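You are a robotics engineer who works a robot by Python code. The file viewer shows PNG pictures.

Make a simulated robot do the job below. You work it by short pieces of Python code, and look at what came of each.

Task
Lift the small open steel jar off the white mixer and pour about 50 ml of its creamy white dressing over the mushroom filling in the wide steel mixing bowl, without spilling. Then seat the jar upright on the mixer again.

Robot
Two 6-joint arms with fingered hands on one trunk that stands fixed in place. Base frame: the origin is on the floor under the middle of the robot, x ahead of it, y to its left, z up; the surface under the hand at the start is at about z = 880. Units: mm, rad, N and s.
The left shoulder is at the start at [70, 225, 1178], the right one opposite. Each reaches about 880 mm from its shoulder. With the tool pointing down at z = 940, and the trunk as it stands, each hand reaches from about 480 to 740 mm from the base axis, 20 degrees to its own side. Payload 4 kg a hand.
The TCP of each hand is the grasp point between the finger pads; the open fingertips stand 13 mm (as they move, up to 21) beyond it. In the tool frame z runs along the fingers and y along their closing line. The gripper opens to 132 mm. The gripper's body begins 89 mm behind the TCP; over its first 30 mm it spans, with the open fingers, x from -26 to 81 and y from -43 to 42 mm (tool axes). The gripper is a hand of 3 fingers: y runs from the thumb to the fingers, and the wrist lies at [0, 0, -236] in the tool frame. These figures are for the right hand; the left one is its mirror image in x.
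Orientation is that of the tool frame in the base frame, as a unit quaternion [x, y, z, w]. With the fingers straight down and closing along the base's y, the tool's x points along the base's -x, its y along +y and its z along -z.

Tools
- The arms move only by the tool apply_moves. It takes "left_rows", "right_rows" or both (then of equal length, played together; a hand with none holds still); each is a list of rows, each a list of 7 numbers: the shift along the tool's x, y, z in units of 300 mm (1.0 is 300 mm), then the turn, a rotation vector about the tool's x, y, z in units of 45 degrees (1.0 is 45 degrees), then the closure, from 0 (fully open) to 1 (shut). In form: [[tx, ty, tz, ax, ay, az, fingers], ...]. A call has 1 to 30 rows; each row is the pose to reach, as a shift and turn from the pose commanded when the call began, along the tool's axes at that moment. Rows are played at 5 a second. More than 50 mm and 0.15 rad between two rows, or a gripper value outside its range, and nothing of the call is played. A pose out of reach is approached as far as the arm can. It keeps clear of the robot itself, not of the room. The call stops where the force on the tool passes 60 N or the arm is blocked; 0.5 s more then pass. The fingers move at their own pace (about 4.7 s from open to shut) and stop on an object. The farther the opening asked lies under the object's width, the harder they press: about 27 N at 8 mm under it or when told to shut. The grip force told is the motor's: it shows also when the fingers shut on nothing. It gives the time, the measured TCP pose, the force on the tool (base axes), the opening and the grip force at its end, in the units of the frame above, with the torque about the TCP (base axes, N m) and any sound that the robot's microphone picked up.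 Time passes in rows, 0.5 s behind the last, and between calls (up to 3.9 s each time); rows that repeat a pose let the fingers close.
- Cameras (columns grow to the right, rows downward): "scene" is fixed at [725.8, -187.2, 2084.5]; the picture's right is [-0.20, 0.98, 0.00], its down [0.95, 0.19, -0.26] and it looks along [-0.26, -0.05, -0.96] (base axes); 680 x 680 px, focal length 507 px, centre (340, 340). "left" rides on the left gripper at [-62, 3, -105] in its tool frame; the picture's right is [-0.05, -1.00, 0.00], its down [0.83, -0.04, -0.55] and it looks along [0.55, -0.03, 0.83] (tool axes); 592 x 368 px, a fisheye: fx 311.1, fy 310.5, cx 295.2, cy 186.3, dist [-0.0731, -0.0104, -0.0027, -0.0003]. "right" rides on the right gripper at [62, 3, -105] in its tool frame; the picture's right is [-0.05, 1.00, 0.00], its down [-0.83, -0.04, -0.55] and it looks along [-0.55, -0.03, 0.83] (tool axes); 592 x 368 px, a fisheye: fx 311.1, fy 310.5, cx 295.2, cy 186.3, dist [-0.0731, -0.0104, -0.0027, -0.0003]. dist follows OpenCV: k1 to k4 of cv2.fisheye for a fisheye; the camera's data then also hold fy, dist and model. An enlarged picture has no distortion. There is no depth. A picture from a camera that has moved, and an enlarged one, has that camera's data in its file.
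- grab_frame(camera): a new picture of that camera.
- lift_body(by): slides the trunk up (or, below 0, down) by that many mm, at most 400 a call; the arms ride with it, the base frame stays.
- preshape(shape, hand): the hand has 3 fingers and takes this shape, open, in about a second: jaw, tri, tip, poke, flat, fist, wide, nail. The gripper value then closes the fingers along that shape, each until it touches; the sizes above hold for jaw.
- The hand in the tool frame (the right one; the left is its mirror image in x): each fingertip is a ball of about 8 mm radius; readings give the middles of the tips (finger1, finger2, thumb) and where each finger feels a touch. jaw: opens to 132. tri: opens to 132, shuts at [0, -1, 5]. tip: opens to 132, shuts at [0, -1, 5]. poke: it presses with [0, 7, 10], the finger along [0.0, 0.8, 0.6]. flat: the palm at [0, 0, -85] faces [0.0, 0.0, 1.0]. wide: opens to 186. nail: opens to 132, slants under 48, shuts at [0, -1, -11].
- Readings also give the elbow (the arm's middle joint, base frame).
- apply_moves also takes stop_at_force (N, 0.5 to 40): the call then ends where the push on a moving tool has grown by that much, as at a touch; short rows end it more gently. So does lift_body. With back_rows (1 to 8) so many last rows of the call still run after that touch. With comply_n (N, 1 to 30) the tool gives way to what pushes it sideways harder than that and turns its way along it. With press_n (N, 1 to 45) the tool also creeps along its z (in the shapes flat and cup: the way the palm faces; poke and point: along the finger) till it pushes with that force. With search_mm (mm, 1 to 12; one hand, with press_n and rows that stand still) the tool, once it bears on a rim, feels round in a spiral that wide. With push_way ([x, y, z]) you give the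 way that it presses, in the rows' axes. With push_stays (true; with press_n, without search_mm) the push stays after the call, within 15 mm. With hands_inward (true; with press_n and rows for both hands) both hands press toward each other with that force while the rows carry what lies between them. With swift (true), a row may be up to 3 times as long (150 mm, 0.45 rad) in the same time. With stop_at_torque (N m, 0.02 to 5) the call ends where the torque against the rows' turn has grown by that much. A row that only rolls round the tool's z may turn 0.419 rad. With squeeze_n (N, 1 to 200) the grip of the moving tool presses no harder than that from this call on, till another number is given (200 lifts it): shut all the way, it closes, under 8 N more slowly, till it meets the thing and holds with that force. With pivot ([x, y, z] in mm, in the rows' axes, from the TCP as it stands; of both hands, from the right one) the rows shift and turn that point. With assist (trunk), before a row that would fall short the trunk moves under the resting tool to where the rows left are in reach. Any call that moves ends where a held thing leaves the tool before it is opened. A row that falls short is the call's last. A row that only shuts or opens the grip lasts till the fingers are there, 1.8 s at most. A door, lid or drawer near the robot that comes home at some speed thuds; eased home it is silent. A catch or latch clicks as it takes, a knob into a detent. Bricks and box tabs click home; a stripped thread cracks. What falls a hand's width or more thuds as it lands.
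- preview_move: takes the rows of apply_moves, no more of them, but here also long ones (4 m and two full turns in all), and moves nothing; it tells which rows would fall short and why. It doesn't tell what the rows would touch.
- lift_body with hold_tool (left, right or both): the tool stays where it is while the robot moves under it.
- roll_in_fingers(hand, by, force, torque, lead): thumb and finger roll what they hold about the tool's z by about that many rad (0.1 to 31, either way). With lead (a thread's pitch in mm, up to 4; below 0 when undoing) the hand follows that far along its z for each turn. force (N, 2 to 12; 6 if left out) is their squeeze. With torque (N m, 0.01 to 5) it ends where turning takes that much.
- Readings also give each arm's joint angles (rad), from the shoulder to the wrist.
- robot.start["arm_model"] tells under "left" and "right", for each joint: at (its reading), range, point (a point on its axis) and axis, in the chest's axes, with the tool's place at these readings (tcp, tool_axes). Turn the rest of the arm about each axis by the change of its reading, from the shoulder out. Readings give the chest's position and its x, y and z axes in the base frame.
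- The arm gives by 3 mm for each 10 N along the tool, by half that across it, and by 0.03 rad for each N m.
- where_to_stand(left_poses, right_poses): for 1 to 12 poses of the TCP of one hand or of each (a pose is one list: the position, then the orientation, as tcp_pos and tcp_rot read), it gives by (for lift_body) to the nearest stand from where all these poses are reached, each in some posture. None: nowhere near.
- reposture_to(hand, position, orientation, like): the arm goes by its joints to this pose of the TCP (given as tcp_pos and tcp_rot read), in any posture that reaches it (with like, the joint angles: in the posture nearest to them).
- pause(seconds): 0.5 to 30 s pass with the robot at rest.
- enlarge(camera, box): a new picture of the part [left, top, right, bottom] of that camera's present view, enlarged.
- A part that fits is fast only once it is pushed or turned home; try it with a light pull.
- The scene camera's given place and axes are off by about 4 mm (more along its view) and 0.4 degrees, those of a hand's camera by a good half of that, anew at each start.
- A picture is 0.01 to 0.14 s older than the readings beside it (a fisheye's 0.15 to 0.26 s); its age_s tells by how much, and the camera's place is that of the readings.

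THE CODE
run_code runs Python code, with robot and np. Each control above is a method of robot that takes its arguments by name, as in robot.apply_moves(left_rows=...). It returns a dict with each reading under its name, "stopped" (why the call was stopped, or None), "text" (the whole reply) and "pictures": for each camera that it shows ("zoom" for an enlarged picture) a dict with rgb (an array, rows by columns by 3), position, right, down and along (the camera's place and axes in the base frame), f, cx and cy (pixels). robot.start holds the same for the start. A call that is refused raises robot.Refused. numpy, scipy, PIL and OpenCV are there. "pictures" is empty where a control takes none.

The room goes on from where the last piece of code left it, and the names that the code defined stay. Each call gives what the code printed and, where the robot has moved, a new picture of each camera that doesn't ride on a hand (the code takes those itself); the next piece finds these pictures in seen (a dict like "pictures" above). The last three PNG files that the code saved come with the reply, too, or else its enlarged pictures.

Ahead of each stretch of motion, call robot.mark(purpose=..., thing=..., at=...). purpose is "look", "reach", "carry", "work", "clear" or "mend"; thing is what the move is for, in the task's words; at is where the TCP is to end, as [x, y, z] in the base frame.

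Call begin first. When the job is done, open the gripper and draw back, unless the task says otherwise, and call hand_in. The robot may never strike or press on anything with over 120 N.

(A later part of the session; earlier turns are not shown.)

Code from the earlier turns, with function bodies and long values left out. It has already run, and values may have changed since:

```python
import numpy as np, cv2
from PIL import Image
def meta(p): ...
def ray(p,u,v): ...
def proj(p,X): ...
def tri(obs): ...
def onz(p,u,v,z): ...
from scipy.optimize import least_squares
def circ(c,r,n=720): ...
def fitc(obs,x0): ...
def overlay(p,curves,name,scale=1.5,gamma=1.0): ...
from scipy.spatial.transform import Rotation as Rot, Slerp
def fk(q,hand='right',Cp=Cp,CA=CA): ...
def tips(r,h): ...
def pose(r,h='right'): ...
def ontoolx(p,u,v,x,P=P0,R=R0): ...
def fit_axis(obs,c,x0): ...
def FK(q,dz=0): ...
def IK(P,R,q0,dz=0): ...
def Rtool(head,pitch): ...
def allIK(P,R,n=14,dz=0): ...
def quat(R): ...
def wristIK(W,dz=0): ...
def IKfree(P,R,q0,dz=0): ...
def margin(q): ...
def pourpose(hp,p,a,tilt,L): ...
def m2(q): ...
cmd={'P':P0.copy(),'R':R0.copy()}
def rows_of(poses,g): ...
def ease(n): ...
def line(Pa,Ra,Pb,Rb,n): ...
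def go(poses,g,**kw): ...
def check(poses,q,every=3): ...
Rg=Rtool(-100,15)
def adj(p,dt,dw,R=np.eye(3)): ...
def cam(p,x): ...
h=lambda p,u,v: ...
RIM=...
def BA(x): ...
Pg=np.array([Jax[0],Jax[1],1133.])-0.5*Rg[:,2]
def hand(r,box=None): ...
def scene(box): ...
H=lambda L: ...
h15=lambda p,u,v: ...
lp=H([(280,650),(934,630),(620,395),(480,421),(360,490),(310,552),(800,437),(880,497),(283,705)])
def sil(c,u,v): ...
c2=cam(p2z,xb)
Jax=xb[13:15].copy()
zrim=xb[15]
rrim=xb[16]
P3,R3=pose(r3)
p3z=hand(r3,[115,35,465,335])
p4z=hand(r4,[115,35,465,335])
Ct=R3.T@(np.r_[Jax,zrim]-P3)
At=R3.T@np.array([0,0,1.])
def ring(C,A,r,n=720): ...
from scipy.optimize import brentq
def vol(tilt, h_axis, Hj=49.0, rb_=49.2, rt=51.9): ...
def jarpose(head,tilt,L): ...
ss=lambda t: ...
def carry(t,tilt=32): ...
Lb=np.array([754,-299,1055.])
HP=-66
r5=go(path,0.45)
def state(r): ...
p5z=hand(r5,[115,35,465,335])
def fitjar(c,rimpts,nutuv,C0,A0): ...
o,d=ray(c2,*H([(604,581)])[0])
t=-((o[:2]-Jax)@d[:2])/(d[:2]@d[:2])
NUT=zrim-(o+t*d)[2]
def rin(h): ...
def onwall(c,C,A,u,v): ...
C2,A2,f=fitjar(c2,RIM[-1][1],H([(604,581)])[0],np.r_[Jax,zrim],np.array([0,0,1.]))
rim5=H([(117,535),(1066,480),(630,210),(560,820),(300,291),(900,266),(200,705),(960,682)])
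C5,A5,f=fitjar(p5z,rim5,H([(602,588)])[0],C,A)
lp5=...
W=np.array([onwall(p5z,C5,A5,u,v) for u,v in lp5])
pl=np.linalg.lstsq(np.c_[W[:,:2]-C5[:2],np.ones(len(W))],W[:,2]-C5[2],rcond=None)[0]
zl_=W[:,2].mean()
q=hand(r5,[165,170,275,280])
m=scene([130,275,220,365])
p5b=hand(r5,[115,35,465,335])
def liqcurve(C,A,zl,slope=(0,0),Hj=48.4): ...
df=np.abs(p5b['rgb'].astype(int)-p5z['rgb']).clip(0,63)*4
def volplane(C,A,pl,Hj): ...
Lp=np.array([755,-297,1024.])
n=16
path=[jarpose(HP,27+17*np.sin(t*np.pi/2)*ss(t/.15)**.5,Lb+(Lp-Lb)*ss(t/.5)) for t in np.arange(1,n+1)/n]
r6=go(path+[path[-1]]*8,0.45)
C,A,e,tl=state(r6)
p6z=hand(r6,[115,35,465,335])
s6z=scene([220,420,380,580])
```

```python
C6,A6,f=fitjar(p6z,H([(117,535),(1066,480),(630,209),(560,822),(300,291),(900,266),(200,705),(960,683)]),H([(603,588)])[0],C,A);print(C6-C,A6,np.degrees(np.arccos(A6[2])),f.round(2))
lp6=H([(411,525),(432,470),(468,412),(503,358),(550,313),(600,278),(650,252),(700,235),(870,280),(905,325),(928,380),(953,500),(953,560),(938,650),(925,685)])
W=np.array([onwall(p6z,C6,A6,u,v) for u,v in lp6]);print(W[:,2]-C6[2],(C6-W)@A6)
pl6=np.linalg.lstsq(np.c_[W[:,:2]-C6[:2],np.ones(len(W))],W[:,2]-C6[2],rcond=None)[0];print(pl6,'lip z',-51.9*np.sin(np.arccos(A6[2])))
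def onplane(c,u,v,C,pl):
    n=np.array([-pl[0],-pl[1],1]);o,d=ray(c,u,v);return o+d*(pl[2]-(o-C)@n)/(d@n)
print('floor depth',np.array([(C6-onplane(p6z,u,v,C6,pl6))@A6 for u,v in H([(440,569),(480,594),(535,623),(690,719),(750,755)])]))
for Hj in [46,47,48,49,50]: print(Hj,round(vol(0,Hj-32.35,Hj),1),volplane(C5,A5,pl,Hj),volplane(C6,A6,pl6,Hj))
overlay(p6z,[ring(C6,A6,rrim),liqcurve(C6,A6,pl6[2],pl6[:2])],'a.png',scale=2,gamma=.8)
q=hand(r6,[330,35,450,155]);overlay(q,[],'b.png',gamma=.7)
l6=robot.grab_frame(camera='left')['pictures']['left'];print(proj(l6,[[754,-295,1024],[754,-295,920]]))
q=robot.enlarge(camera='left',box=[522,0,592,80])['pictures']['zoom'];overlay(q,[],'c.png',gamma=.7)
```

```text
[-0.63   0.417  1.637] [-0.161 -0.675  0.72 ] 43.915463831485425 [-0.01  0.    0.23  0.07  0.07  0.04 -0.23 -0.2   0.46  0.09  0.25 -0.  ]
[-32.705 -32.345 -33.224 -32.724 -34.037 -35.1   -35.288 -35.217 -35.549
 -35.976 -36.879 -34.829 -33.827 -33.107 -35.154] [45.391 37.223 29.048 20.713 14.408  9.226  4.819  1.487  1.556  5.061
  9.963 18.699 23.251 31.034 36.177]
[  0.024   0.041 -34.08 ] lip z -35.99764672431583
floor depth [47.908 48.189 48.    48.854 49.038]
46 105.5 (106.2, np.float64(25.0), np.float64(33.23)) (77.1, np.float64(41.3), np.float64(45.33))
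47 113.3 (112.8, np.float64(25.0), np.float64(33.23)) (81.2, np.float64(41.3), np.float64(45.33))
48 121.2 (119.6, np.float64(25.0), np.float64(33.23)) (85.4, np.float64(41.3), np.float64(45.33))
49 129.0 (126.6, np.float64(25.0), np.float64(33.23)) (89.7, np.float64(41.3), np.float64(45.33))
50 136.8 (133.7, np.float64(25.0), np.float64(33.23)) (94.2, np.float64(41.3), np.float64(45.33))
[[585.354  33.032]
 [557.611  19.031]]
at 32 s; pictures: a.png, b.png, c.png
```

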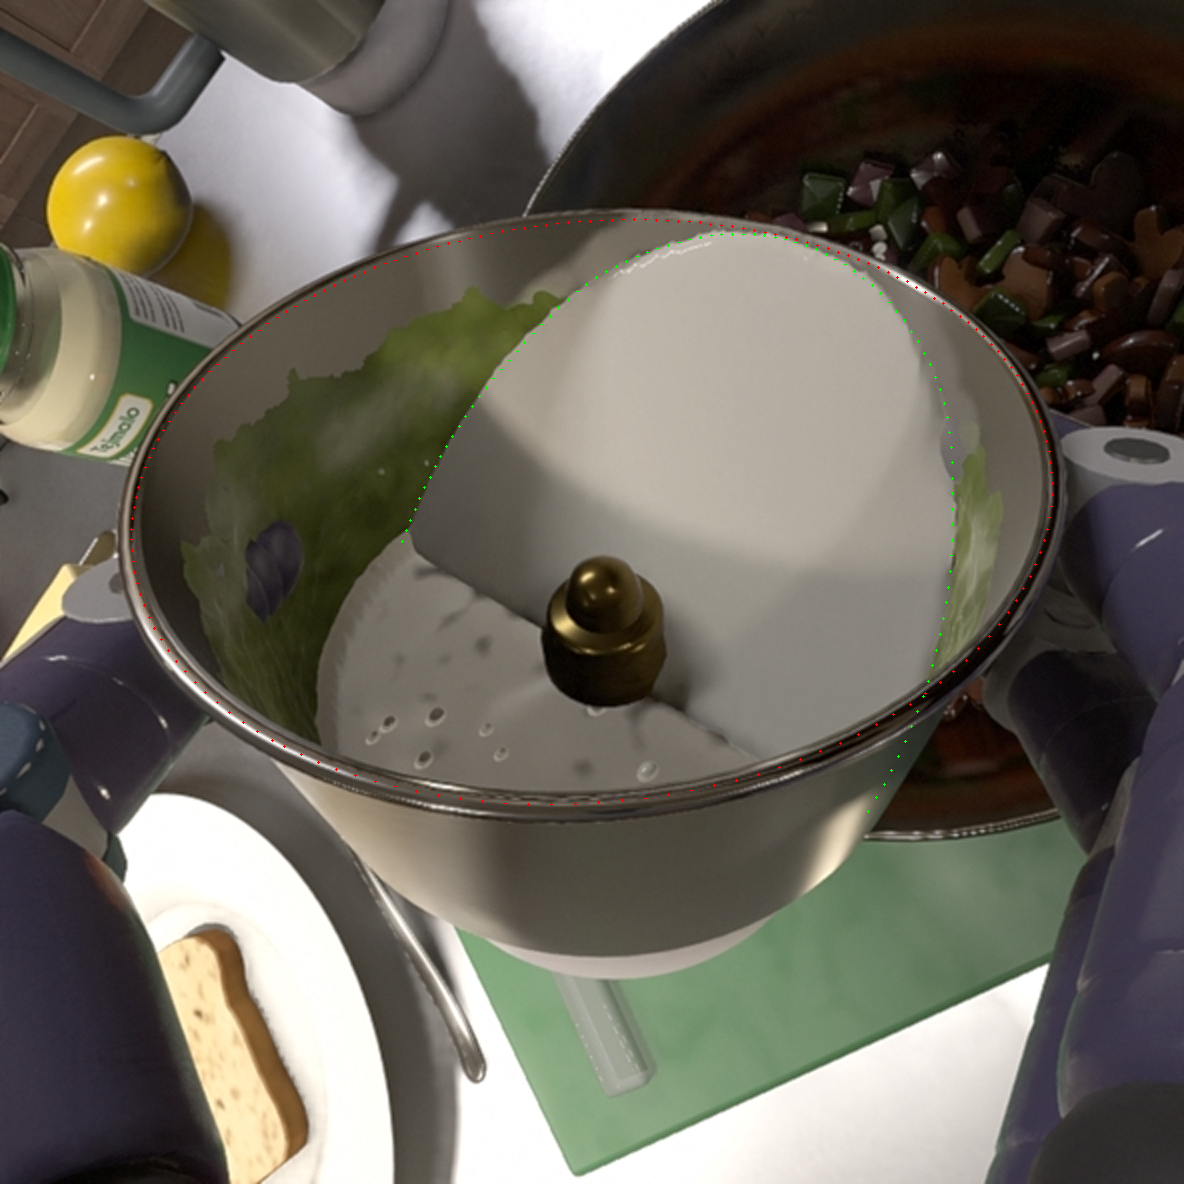

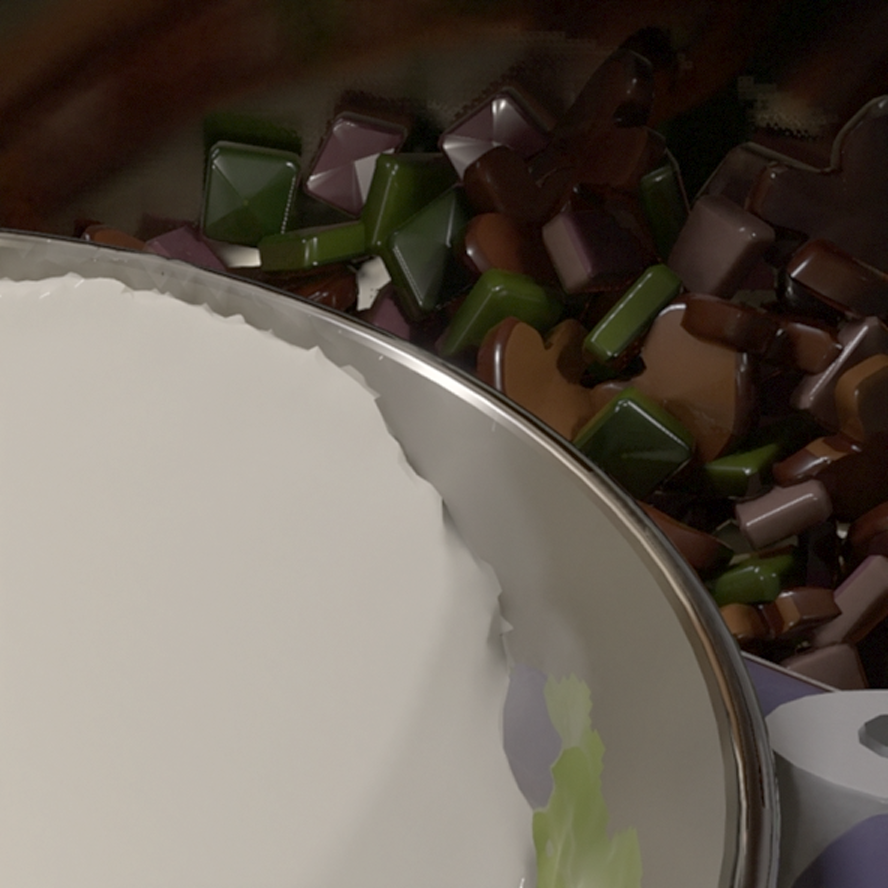

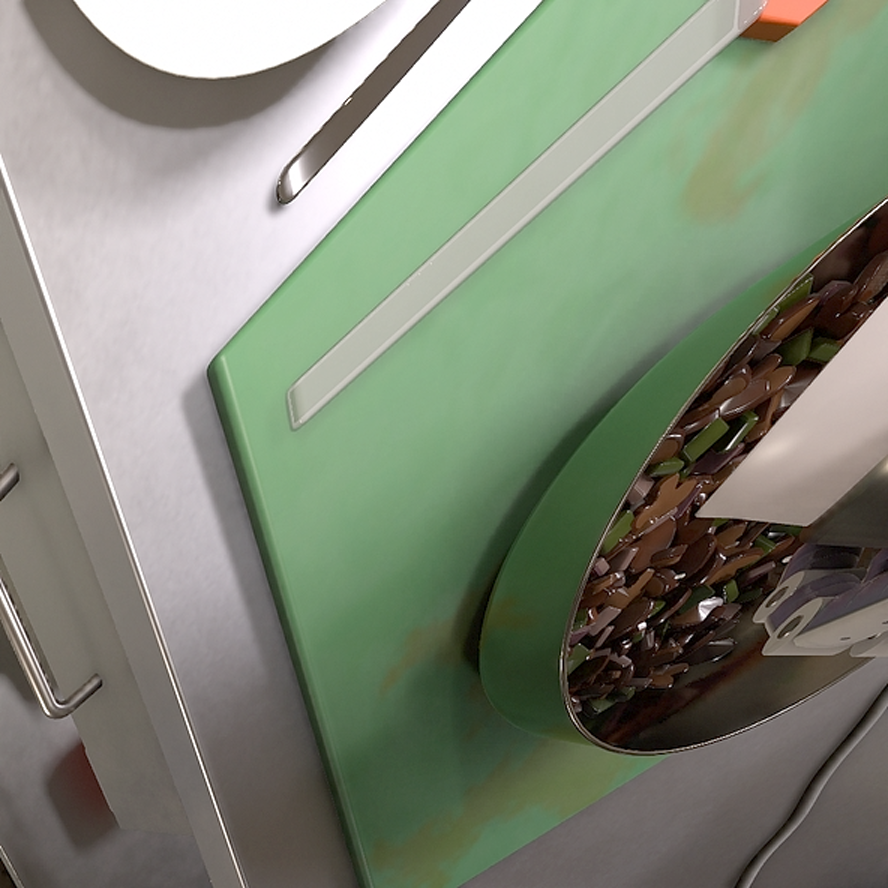

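```python
p7z=hand(r6,[115,35,465,335]);print(meta(p7z),meta(p6z))
overlay(p7z,[ring(C6,A6,rrim),liqcurve(C6,A6,pl6[2],pl6[:2])],'a.png',scale=2,gamma=.8)
```

```text
{'position': array([ 710.422, -240.99 , 1145.908]), 'right': array([-0.866, -0.203, -0.457]), 'down': array([-0.205,  0.978, -0.047]), 'along': array([ 0.456,  0.053, -0.888]), 'f': 393.3, 'cx': 308.5, 'cy': 298.8, 'age_s': 0.224} {'position': array([ 710.422, -240.99 , 1145.908]), 'right': array([-0.866, -0.203, -0.457]), 'down': array([-0.205,  0.978, -0.047]), 'along': array([ 0.456,  0.053, -0.888]), 'f': 393.3, 'cx': 308.5, 'cy': 298.8, 'age_s': 0.209}
at 36 s; pictures: a.png
```

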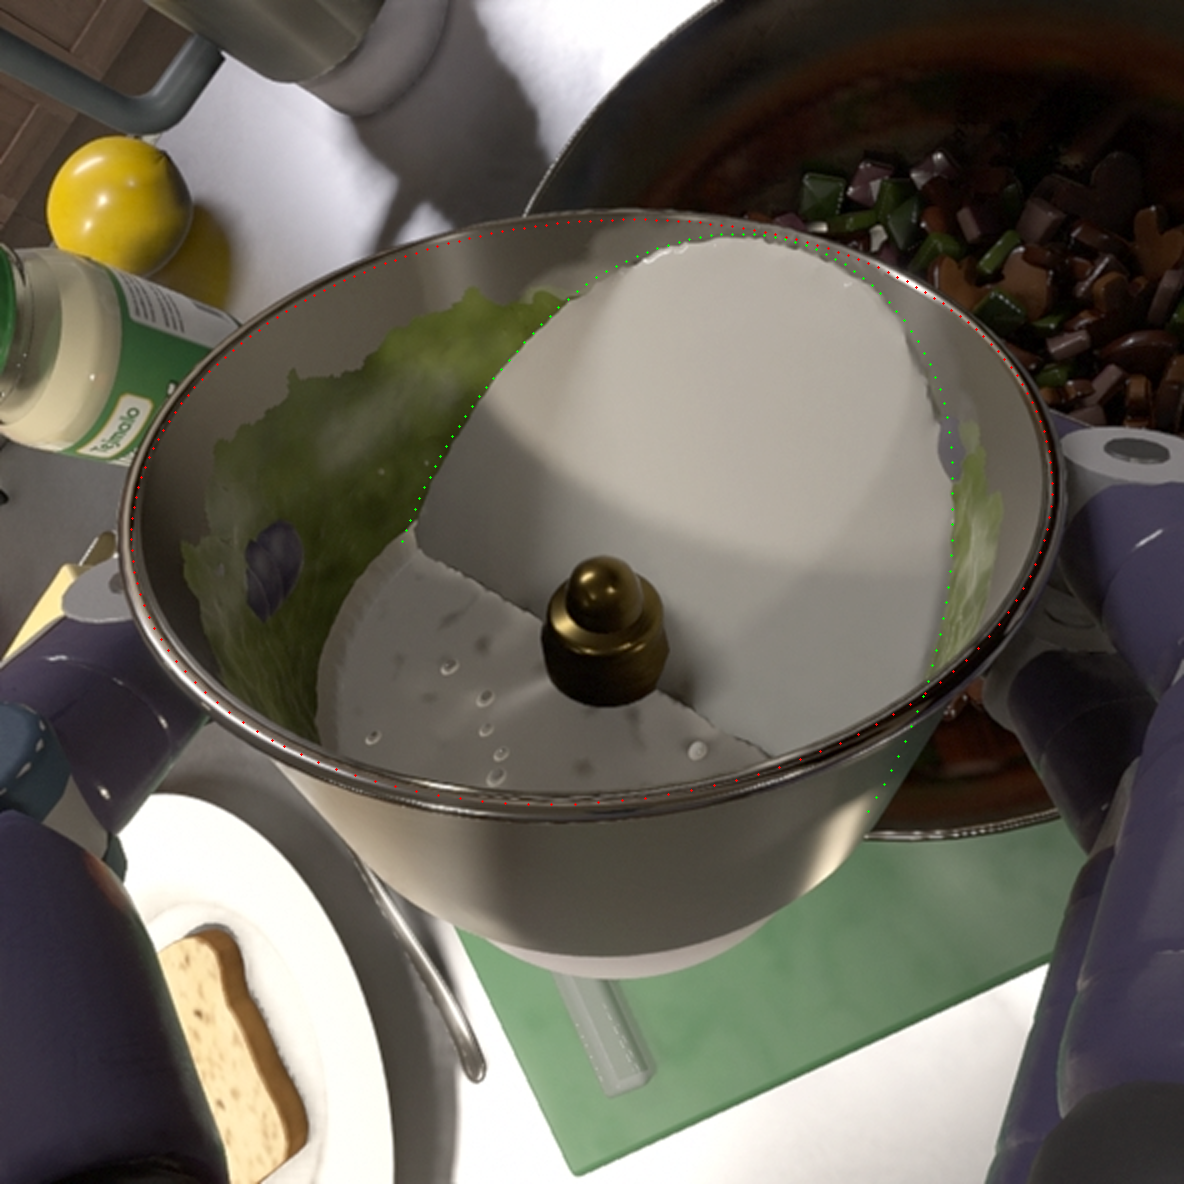

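```python
lp7=H([(418,520),(438,472),(472,413),(508,360),(555,314),(600,284),(650,257),(700,241),(750,238),(810,252),(865,284),(900,328),(922,380),(951,500),(951,560),(936,650),(922,685)])
W=np.array([onwall(p7z,C6,A6,u,v) for u,v in lp7]);print(W[:,2]-C6[2],(C6-W)@A6)
pl7=np.linalg.lstsq(np.c_[W[:,:2]-C6[:2],np.ones(len(W))],W[:,2]-C6[2],rcond=None)[0];print(pl7)
print('floor depth',np.array([(C6-onplane(p7z,u,v,C6,pl7))@A6 for u,v in H([(440,562),(480,585),(535,615),(690,708),(750,744)])]))
for Hj in [47,48,49,50]: print(Hj,round(vol(0,Hj-32.35,Hj),1),volplane(C6,A6,pl7,Hj))
s7z=scene([230,425,350,545]);overlay(s7z,[],'c.png',gamma=.6)
```

```text
[-33.985 -33.826 -34.03  -33.652 -34.658 -35.774 -35.864 -35.885 -36.072
 -36.321 -36.277 -36.76  -37.656 -35.27  -34.572 -34.407 -37.563] [45.447 38.3   29.546 21.332 14.697 10.27   5.66   2.447  0.833  0.772
  2.424  5.884 10.572 19.048 23.833 32.097 38.203]
[  0.023   0.024 -35.175]
floor depth [48.482 48.607 48.595 49.377 49.64 ]
47 113.3 (74.8, np.float64(42.2), np.float64(47.49))
48 121.2 (78.8, np.float64(42.2), np.float64(47.49))
49 129.0 (82.9, np.float64(42.2), np.float64(47.49))
50 136.8 (87.1, np.float64(42.2), np.float64(47.49))
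at 40 s; pictures: c.png
```

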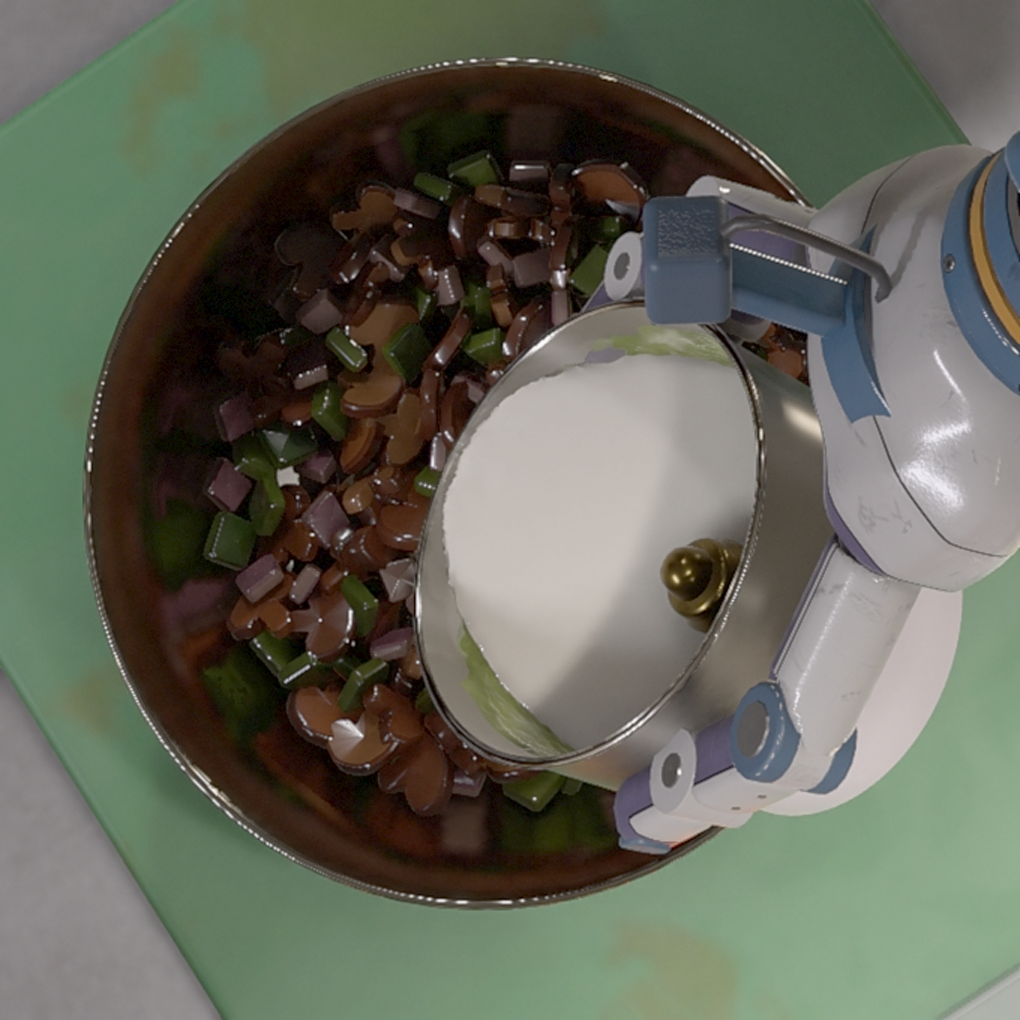

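```python
path=[jarpose(HP,44+2.3*u,Lp) for u in ease(4)]
robot.mark(purpose='work',thing='creamy white dressing, poured over the mushroom filling',at=path[-1][0].tolist())
r8=go(path+[path[-1]]*10,0.45)
C,A,e,tl=state(r8);print('tilt',tl,'lip',C+rrim*e)
p8z=hand(r8,[115,35,465,335])
def carryjar(cnew,cold,Co,Ao):
    Mo=np.stack([cold[k] for k in ['right','down','along']]);Mn=np.stack([cnew[k] for k in ['right','down','along']]);T=np.linalg.inv(Mn)@Mo
    An=T@Ao;return cnew['position']+T@(Co-cold['position']),An/np.linalg.norm(An)
C8,A8=carryjar(p8z,p6z,C6,A6);print(np.degrees(np.arccos(A8[2])))
old=dict(p6z);old['rgb']=p8z['rgb']
overlay(old,[ring(C6,A6,rrim),liqcurve(C6,A6,pl7[2],pl7[:2])],'a.png',scale=2,gamma=.8)
```

```text
t: 43.7
right_tcp_pos: [765.5, -240.5, 1046.7]
right_tcp_rot: [0.691, -0.623, 0.366, 0.013]
right_contact_force: [-0.1, 0.3, -2.8]
right_mean force: [0.07, -0.11, -3.2]
right_torque: [-0.04, 0.01, 0.01]
right_opening: 91.2
right_grip_force: 27.0
right_shape: jaw
right_fingertips: [[11.7, 54.7, 5.4], [-12.1, 52.5, 5.0], [-0.2, -56.9, 3.9]]
right_touch: [[11.6, 48.3, 4.9], [-11.1, 48.0, 5.0], [0.1, -52.4, -2.3]]
right_joint angles: [2.262, -0.206, 0.0, 1.175, -0.74, -0.73, -2.573]
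right_elbow: [330.9, -157.3, 1357.7]
right joints allow a turn about the tool's z of: [5.585, -0.349]
trunk travel left (down, up): [-711.0, 129.0]
chest position: [23.1, 0.5, 1177.4]
chest axes: [[0.9998, 0.0, -0.0197], [0.0, 1.0, 0.0001], [0.0197, -0.0001, 0.9998]]
stopped None err [-1.238  2.063 -0.063] [-0.002  0.007  0.   ]
tilt 46.17779147236049 lip [ 753.922 -294.997 1024.078]
46.02396642139481
at 44 s; pictures: scene, a.png
```

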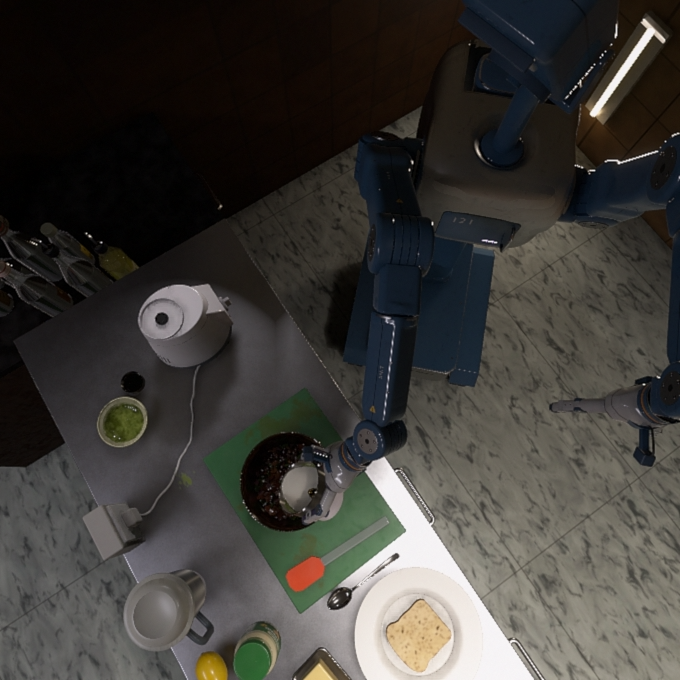

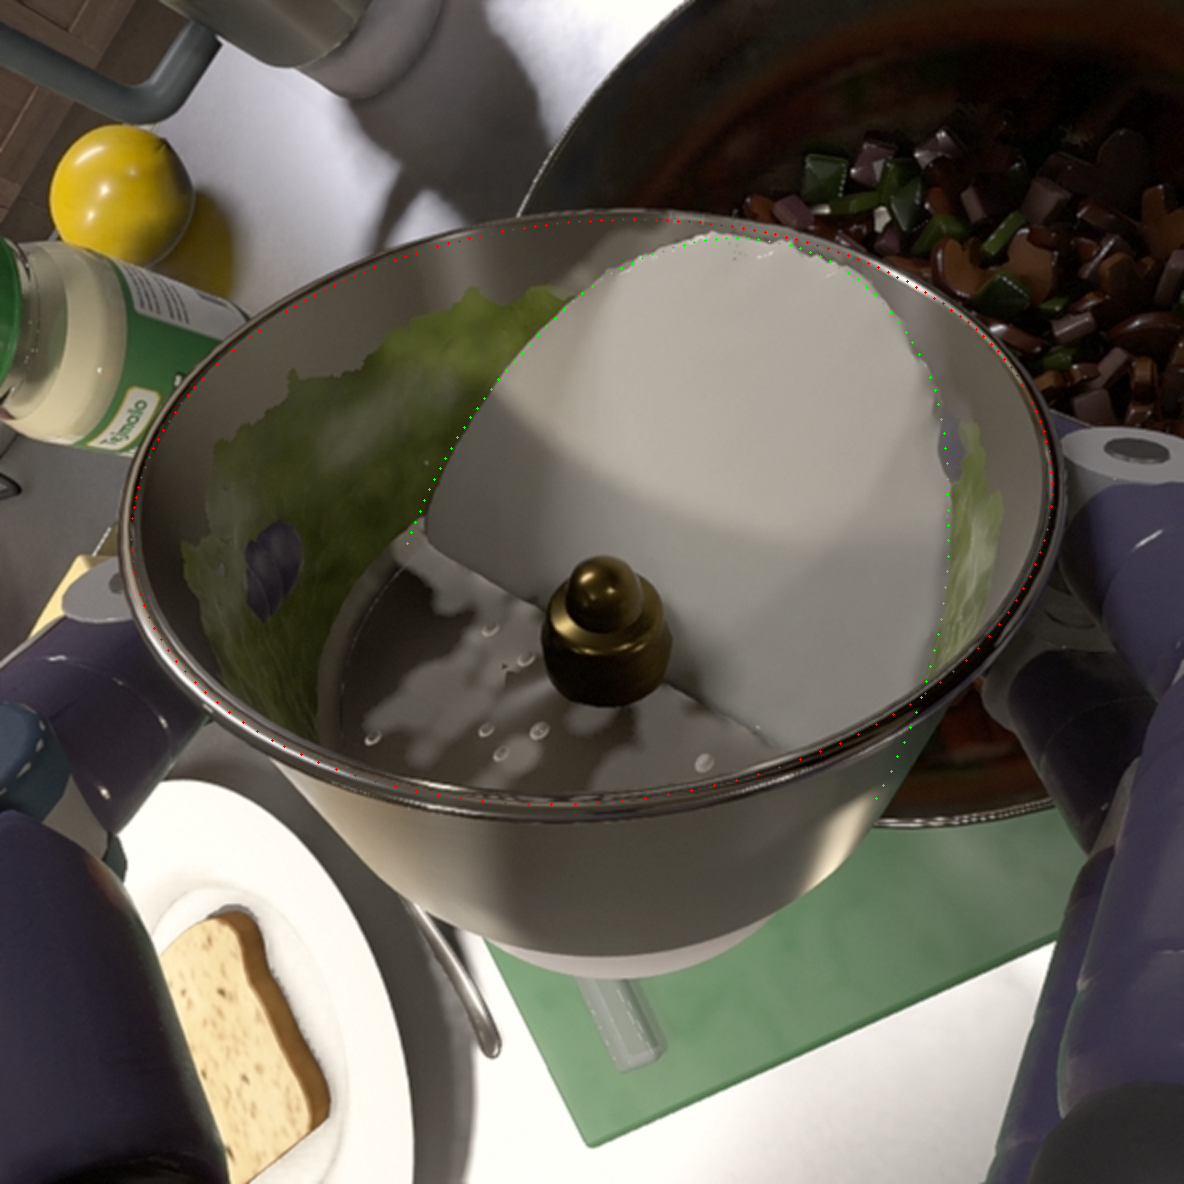

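```python
Lr=np.array([738,-322,1095.]);HR=-68
n=14
path=[]
for t in np.arange(1,n+1)/n:
    L=Lp+(Lr-Lp)*ss((t-.3)/.7);L[2]=Lp[2]+(Lr[2]-Lp[2])*ss(t)
    path.append(jarpose(HP+(HR-HP)*ss(t),46.3*(1-ss(t)),L))
print(min(np.linalg.norm(ring(P+R@(Ct-85*At),R@At,44,90)[:,None]-circ([756,-294,965],103,90)[None],axis=2).min() for P,R in path))
qq=check(path,r8['right_joint angles'],4);assert margin(qq)>0.04
robot.mark(purpose='work',thing='small open steel jar, righted to end the pour',at=path[-1][0].tolist())
r9=go(path+[path[-1]]*3,0.45)
C,A,e,tl=state(r9);print('tilt',tl)
p9z=hand(r9,[115,35,465,335])
C9,A9=carryjar(p9z,p6z,C6,A6);print(A9)
overlay(p9z,[ring(C9,A9,rrim),liqcurve(C9,A9,-32.35),liqcurve(C9,A9,-38.8)],'a.png',scale=2,gamma=.8)
s9z=scene([210,410,370,570]);overlay(s9z,[],'c.png',gamma=.6)
```

```text
27.011188163302073
0 [ 767. -242. 1047.] [ 2.26 -0.21  1.17 -0.75 -0.73 -2.56] 0.0 0.19
4 [ 768. -240. 1054.] [ 2.17 -0.27  1.05 -0.88 -0.93 -2.57] 0.0 0.13
8 [ 761. -252. 1063.] [ 2.06 -0.32  0.94 -1.1  -1.17 -2.61] 0.0 0.08
12 [ 752. -268. 1070.] [ 2.   -0.32  0.94 -1.27 -1.29 -2.64] 0.0 0.08
13 [ 751. -269. 1070.] [ 2.   -0.32  0.94 -1.28 -1.3  -2.64] 0.0 0.08
t: 48.1
right_tcp_pos: [749.2, -266.5, 1070.9]
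right_tcp_rot: [0.657, -0.445, 0.502, 0.344]
right_contact_force: [-0.3, -0.3, -3.0]
right_mean force: [0.12, 0.31, -3.35]
right_torque: [0.0, 0.02, 0.0]
right_opening: 91.2
right_grip_force: 27.1
right_shape: jaw
right_fingertips: [[11.7, 54.7, 5.4], [-12.1, 52.5, 5.0], [-0.2, -56.9, 3.9]]
right_touch: [[12.1, 48.8, 4.9], [-11.2, 47.8, 5.2], [0.2, -52.8, -2.0]]
right_joint angles: [1.998, -0.323, 0.0, 0.929, -1.269, -1.307, -2.653]
right_elbow: [361.1, -126.6, 1277.9]
right joints allow a turn about the tool's z of: [5.76, -0.175]
trunk travel left (down, up): [-711.0, 129.0]
chest position: [23.1, 0.5, 1177.4]
chest axes: [[0.9998, 0.0, -0.0197], [0.0, 1.0, 0.0001], [0.0197, -0.0001, 0.9998]]
stopped None err [-2.225  2.225  0.414] [-0.001  0.005 -0.008]
tilt 0.0816867790769297
[0.009 0.001 1.   ]
at 48 s; pictures: scene, a.png, c.png
```

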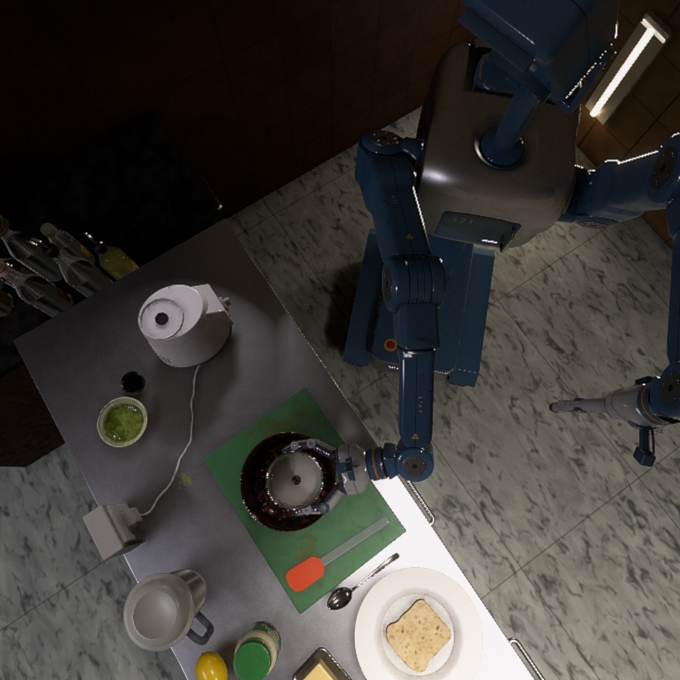

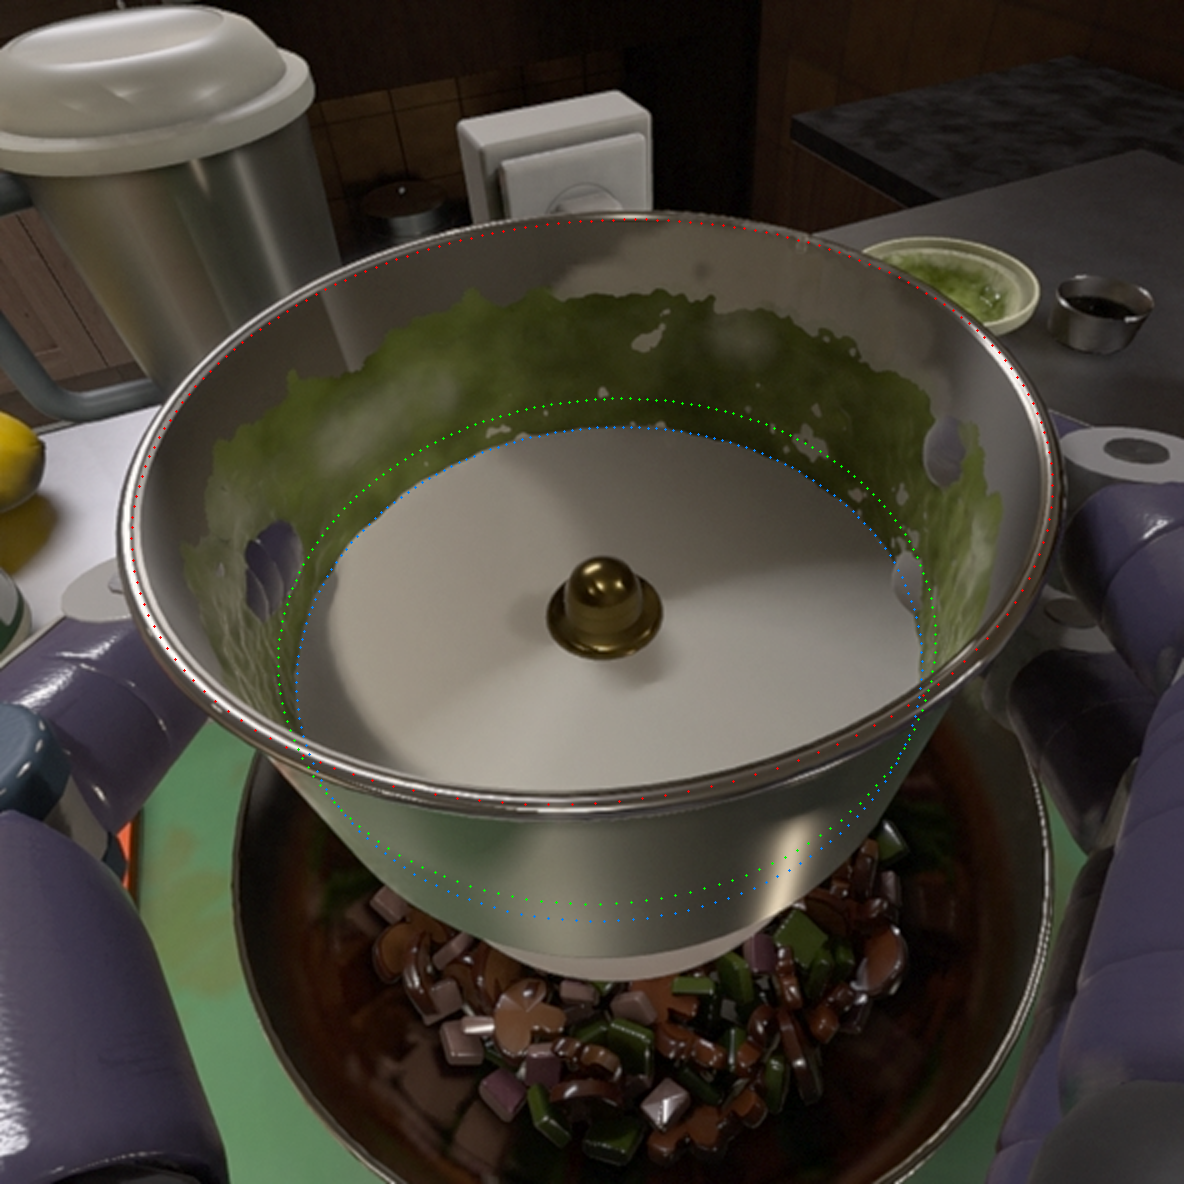

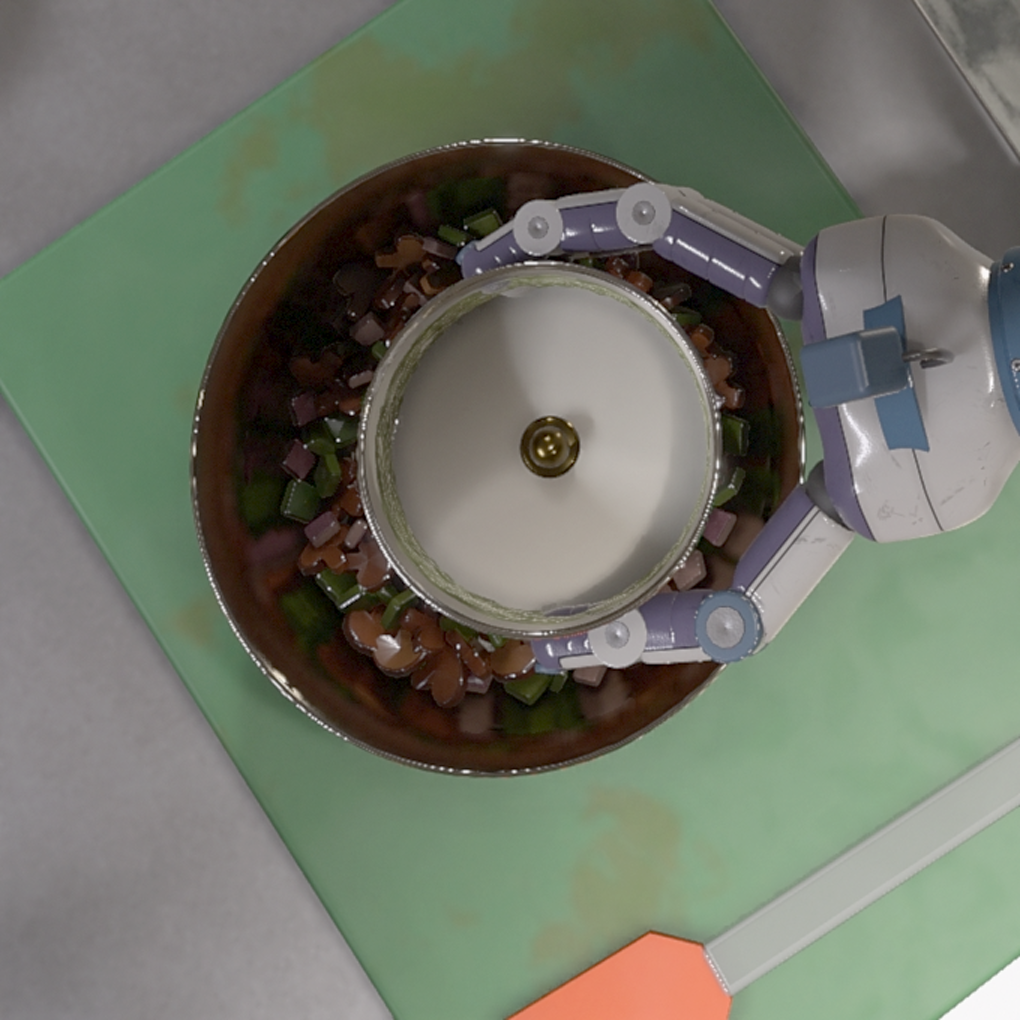

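```python
from scipy.ndimage import map_coordinates, gaussian_filter
p9b=hand(r9,[115,35,465,335])
def levels(c,C,A):
    im=gaussian_filter(c['rgb'].astype(float),(0.5,0.5,0));fw=C-c['position'];fw-=A*(fw@A);fw/=np.linalg.norm(fw);lf=np.cross(A,fw);out=[]
    hs=np.arange(44,28,-.05)
    for a in [-100,-65,-55,-45,-35,-25,-15,-5,5,15,25,35,45,55,65,75,100,110]:
        rd=np.cos(np.radians(a))*fw+np.sin(np.radians(a))*lf
        uv=proj(c,C+np.outer(rin(hs),rd)-np.outer(hs,A));b=map_coordinates(im[...,2],[uv[:,1],uv[:,0]],order=1)
        out.append((a,hs[np.argmax(b<(b[:20].mean()+b.min())/2)]))
    return np.array(out)
C4,A4=carryjar(p4z,p6z,C6,A6);C9,A9=carryjar(p9b,p6z,C6,A6)
a=levels(p4z,C4,A4);b=levels(p9b,C9,A9);print(np.c_[a,b[:,1],b[:,1]-a[:,1]])
dd=b[:,1]-a[:,1];an=np.radians(a[:,0]);M=np.c_[np.ones(len(an)),np.cos(an),np.sin(an)]
x=least_squares(lambda x:M@x-dd,[6,0,0],loss='soft_l1',f_scale=.2).x;print(x,'ml',np.median(dd)*np.pi*50**2/1000,x[0]*np.pi*50**2/1000)
Image.fromarray(np.dstack([cv2.resize(cv2.Canny(p['rgb'],30,80),None,fx=2,fy=2) for p in [p3z,p9b,p9b]])).save('a.png')
```

```text
[[-100.     33.15   40.3     7.15]
 [ -65.     33.9    38.9     5.  ]
 [ -55.     32.75   39.5     6.75]
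 [ -45.     33.2    39.3     6.1 ]
 [ -35.     37.9    38.85    0.95]
 [ -25.     33.4    39.15    5.75]
 [ -15.     33.15   38.1     4.95]
 [  -5.     32.6    38.7     6.1 ]
 [   5.     41.7    38.65   -3.05]
 [  15.     37.4    37.05   -0.35]
 [  25.     32.65   38.05    5.4 ]
 [  35.     32.6    38.2     5.6 ]
 [  45.     32.05   37.95    5.9 ]
 [  55.     32.     38.7     6.7 ]
 [  65.     31.9    37.9     6.  ]
 [  75.     32.1    41.1     9.  ]
 [ 100.     31.5    37.15    5.65]
 [ 110.     44.     42.25   -1.75]]
[ 6.489 -1.002 -0.214] ml 44.76769531365201 50.96120996563205
at 48 s; pictures: a.png
```

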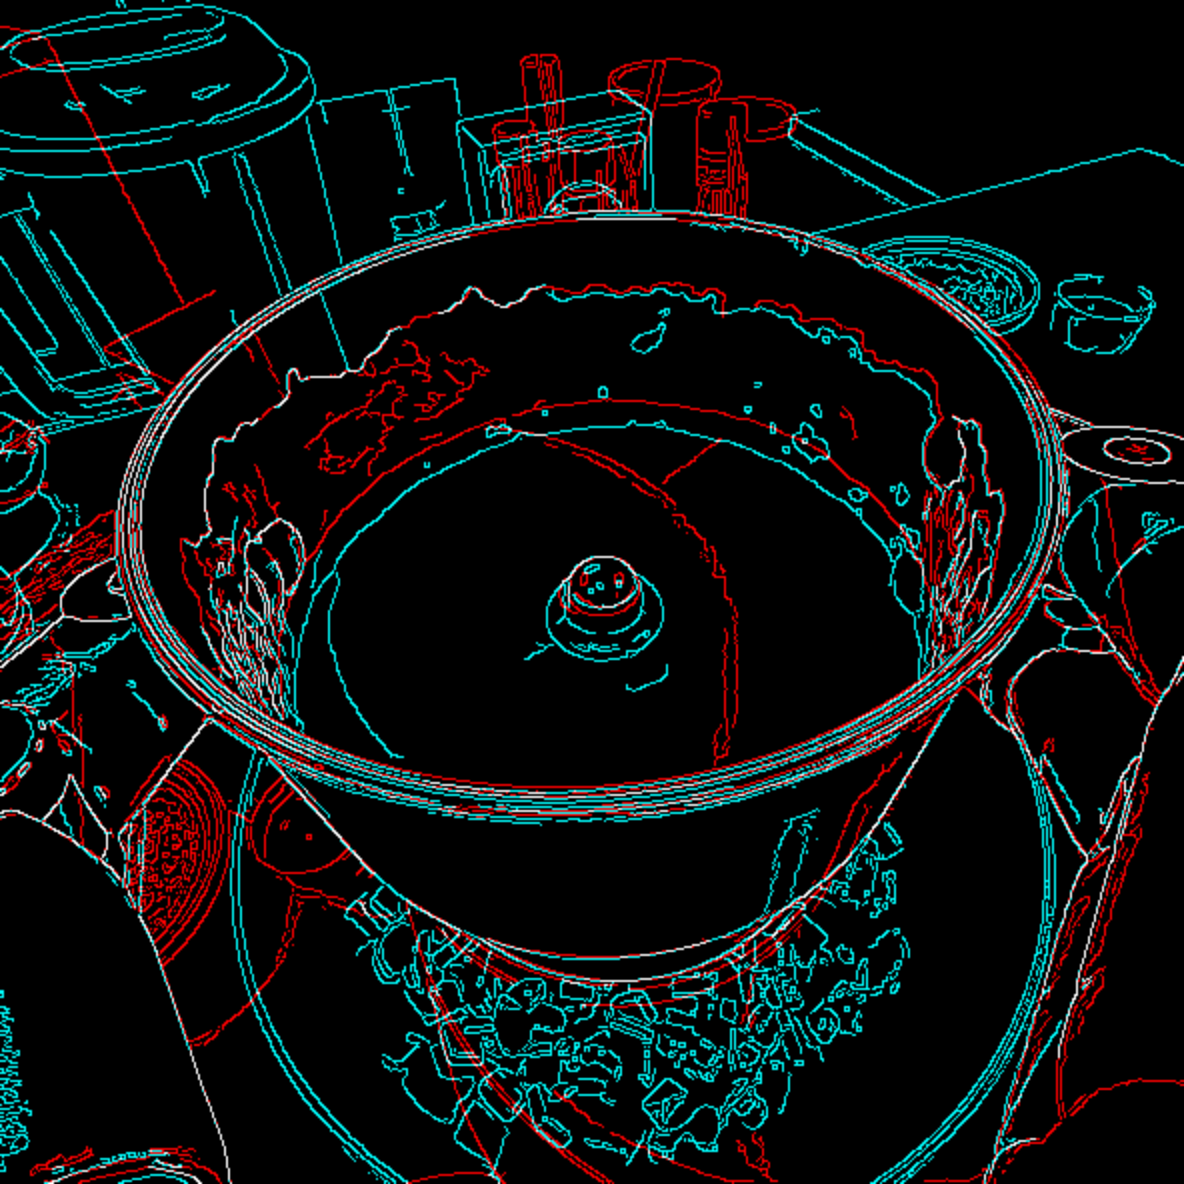

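```python
Pa,Ra=cmd['P'].copy(),cmd['R'].copy();Ph=Pg+[0,0,20]
w=Rot.from_matrix(Rg@Ra.T).as_rotvec();path=[]
for t in np.arange(1,25)/24:
    P=Pa+(Ph-Pa)*ss(t/.88);P[2]=Pa[2]+(Pg[2]+42-Pa[2])*ss(t/.55)-22*ss((t-.72)/.28)
    path.append((P,Rot.from_rotvec(w*ss((t-.1)/.78)).as_matrix()@Ra))
for P,R in path[1::2]:
    f=ring(P+R@(Ct-86*At),R@At,44);print(round(f[:,2].min()),round(np.hypot(*(P[:2]-Jax))),end=' | ')
pv=robot.preview_move(right_rows=rows_of(path,.45))['text'];print(pv);assert 'every row' in pv
robot.mark(purpose='carry',thing='small open steel jar',at=P3.tolist())
r10=go(path,0.45)
P10,R10=pose(r10);print('against the grasp',P10-P3,Rot.from_matrix(R10@R3.T).as_rotvec())
p10z=hand(r10,[115,35,465,335])
C3,A3,f=fitjar(p3z,H([(117,535),(1067,480),(630,211),(560,812),(300,293),(900,266),(200,703),(960,681)]),H([(604,587)])[0],np.r_[Jax,zrim],np.array([0,0,1.]));print(C3,A3,'foot',C3-86*A3)
C10,A10=carryjar(p10z,p6z,C6,A6);print(C10,A10,'foot',C10-86*A10)
col=circ([*Jax,1080.5],45.7)
overlay(p10z,[ring(C10,A10,rrim),col],'a.png',scale=2,gamma=1.2)
overlay(p3z,[ring(C3,A3,rrim),col],'b.png',scale=2,gamma=1.2)
s10z=scene([200,400,380,580]);overlay(s10z,[],'c.png',gamma=.6)
```

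```text
1015 425 | 1032 395 | 1054 351 | 1078 296 | 1098 236 | 1111 174 | 1113 116 | 1113 65 | 1113 27 | 1106 5 | 1096 1 | 1091 1 | every row is in reach
right fingertips at the last pose, as now bent (base frame): [[433.0, -612.0, 1164.0], [435.0, -606.0, 1141.0], [543.0, -626.0, 1153.0]]
t: 53.8
right_tcp_pos: [488.2, -612.2, 1153.9]
right_tcp_rot: [-0.511, 0.607, -0.393, -0.466]
right_contact_force: [0.8, -0.8, -2.9]
right_torque: [-0.02, 0.0, 0.03]
right_opening: 91.2
right_grip_force: 27.4
right_shape: jaw
right_fingertips: [[11.7, 54.7, 5.4], [-12.1, 52.5, 5.0], [-0.2, -56.9, 3.9]]
right_touch: [[11.4, 48.7, 5.3], [-10.3, 47.9, 4.3], [0.9, -51.5, -2.2]]
right_joint angles: [2.608, 0.557, 0.0, 1.71, -1.813, -1.609, -2.428]
right_elbow: [235.3, -394.7, 1397.0]
right joints allow a turn about the tool's z of: [5.411, -0.524]
trunk travel left (down, up): [-711.0, 129.0]
chest position: [22.8, 0.2, 1177.4]
chest axes: [[0.9998, 0.0, -0.0195], [0.0, 1.0, 0.0004], [0.0195, -0.0004, 0.9998]]
stopped None err [0.965 1.896 0.771] [-0.001 -0.001  0.004]
against the grasp [ 0.8  0.6 19.3] [-0.003 -0.004  0.004]
[ 487.019 -615.091 1159.08 ] [ 0.006 -0.013  1.   ] foot [ 486.484 -613.973 1073.089]
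[ 489.868 -614.991 1176.995] [0.003 0.001 1.   ] foot [ 489.592 -615.044 1090.996]
at 54 s; pictures: scene, a.png, b.png, c.png
```

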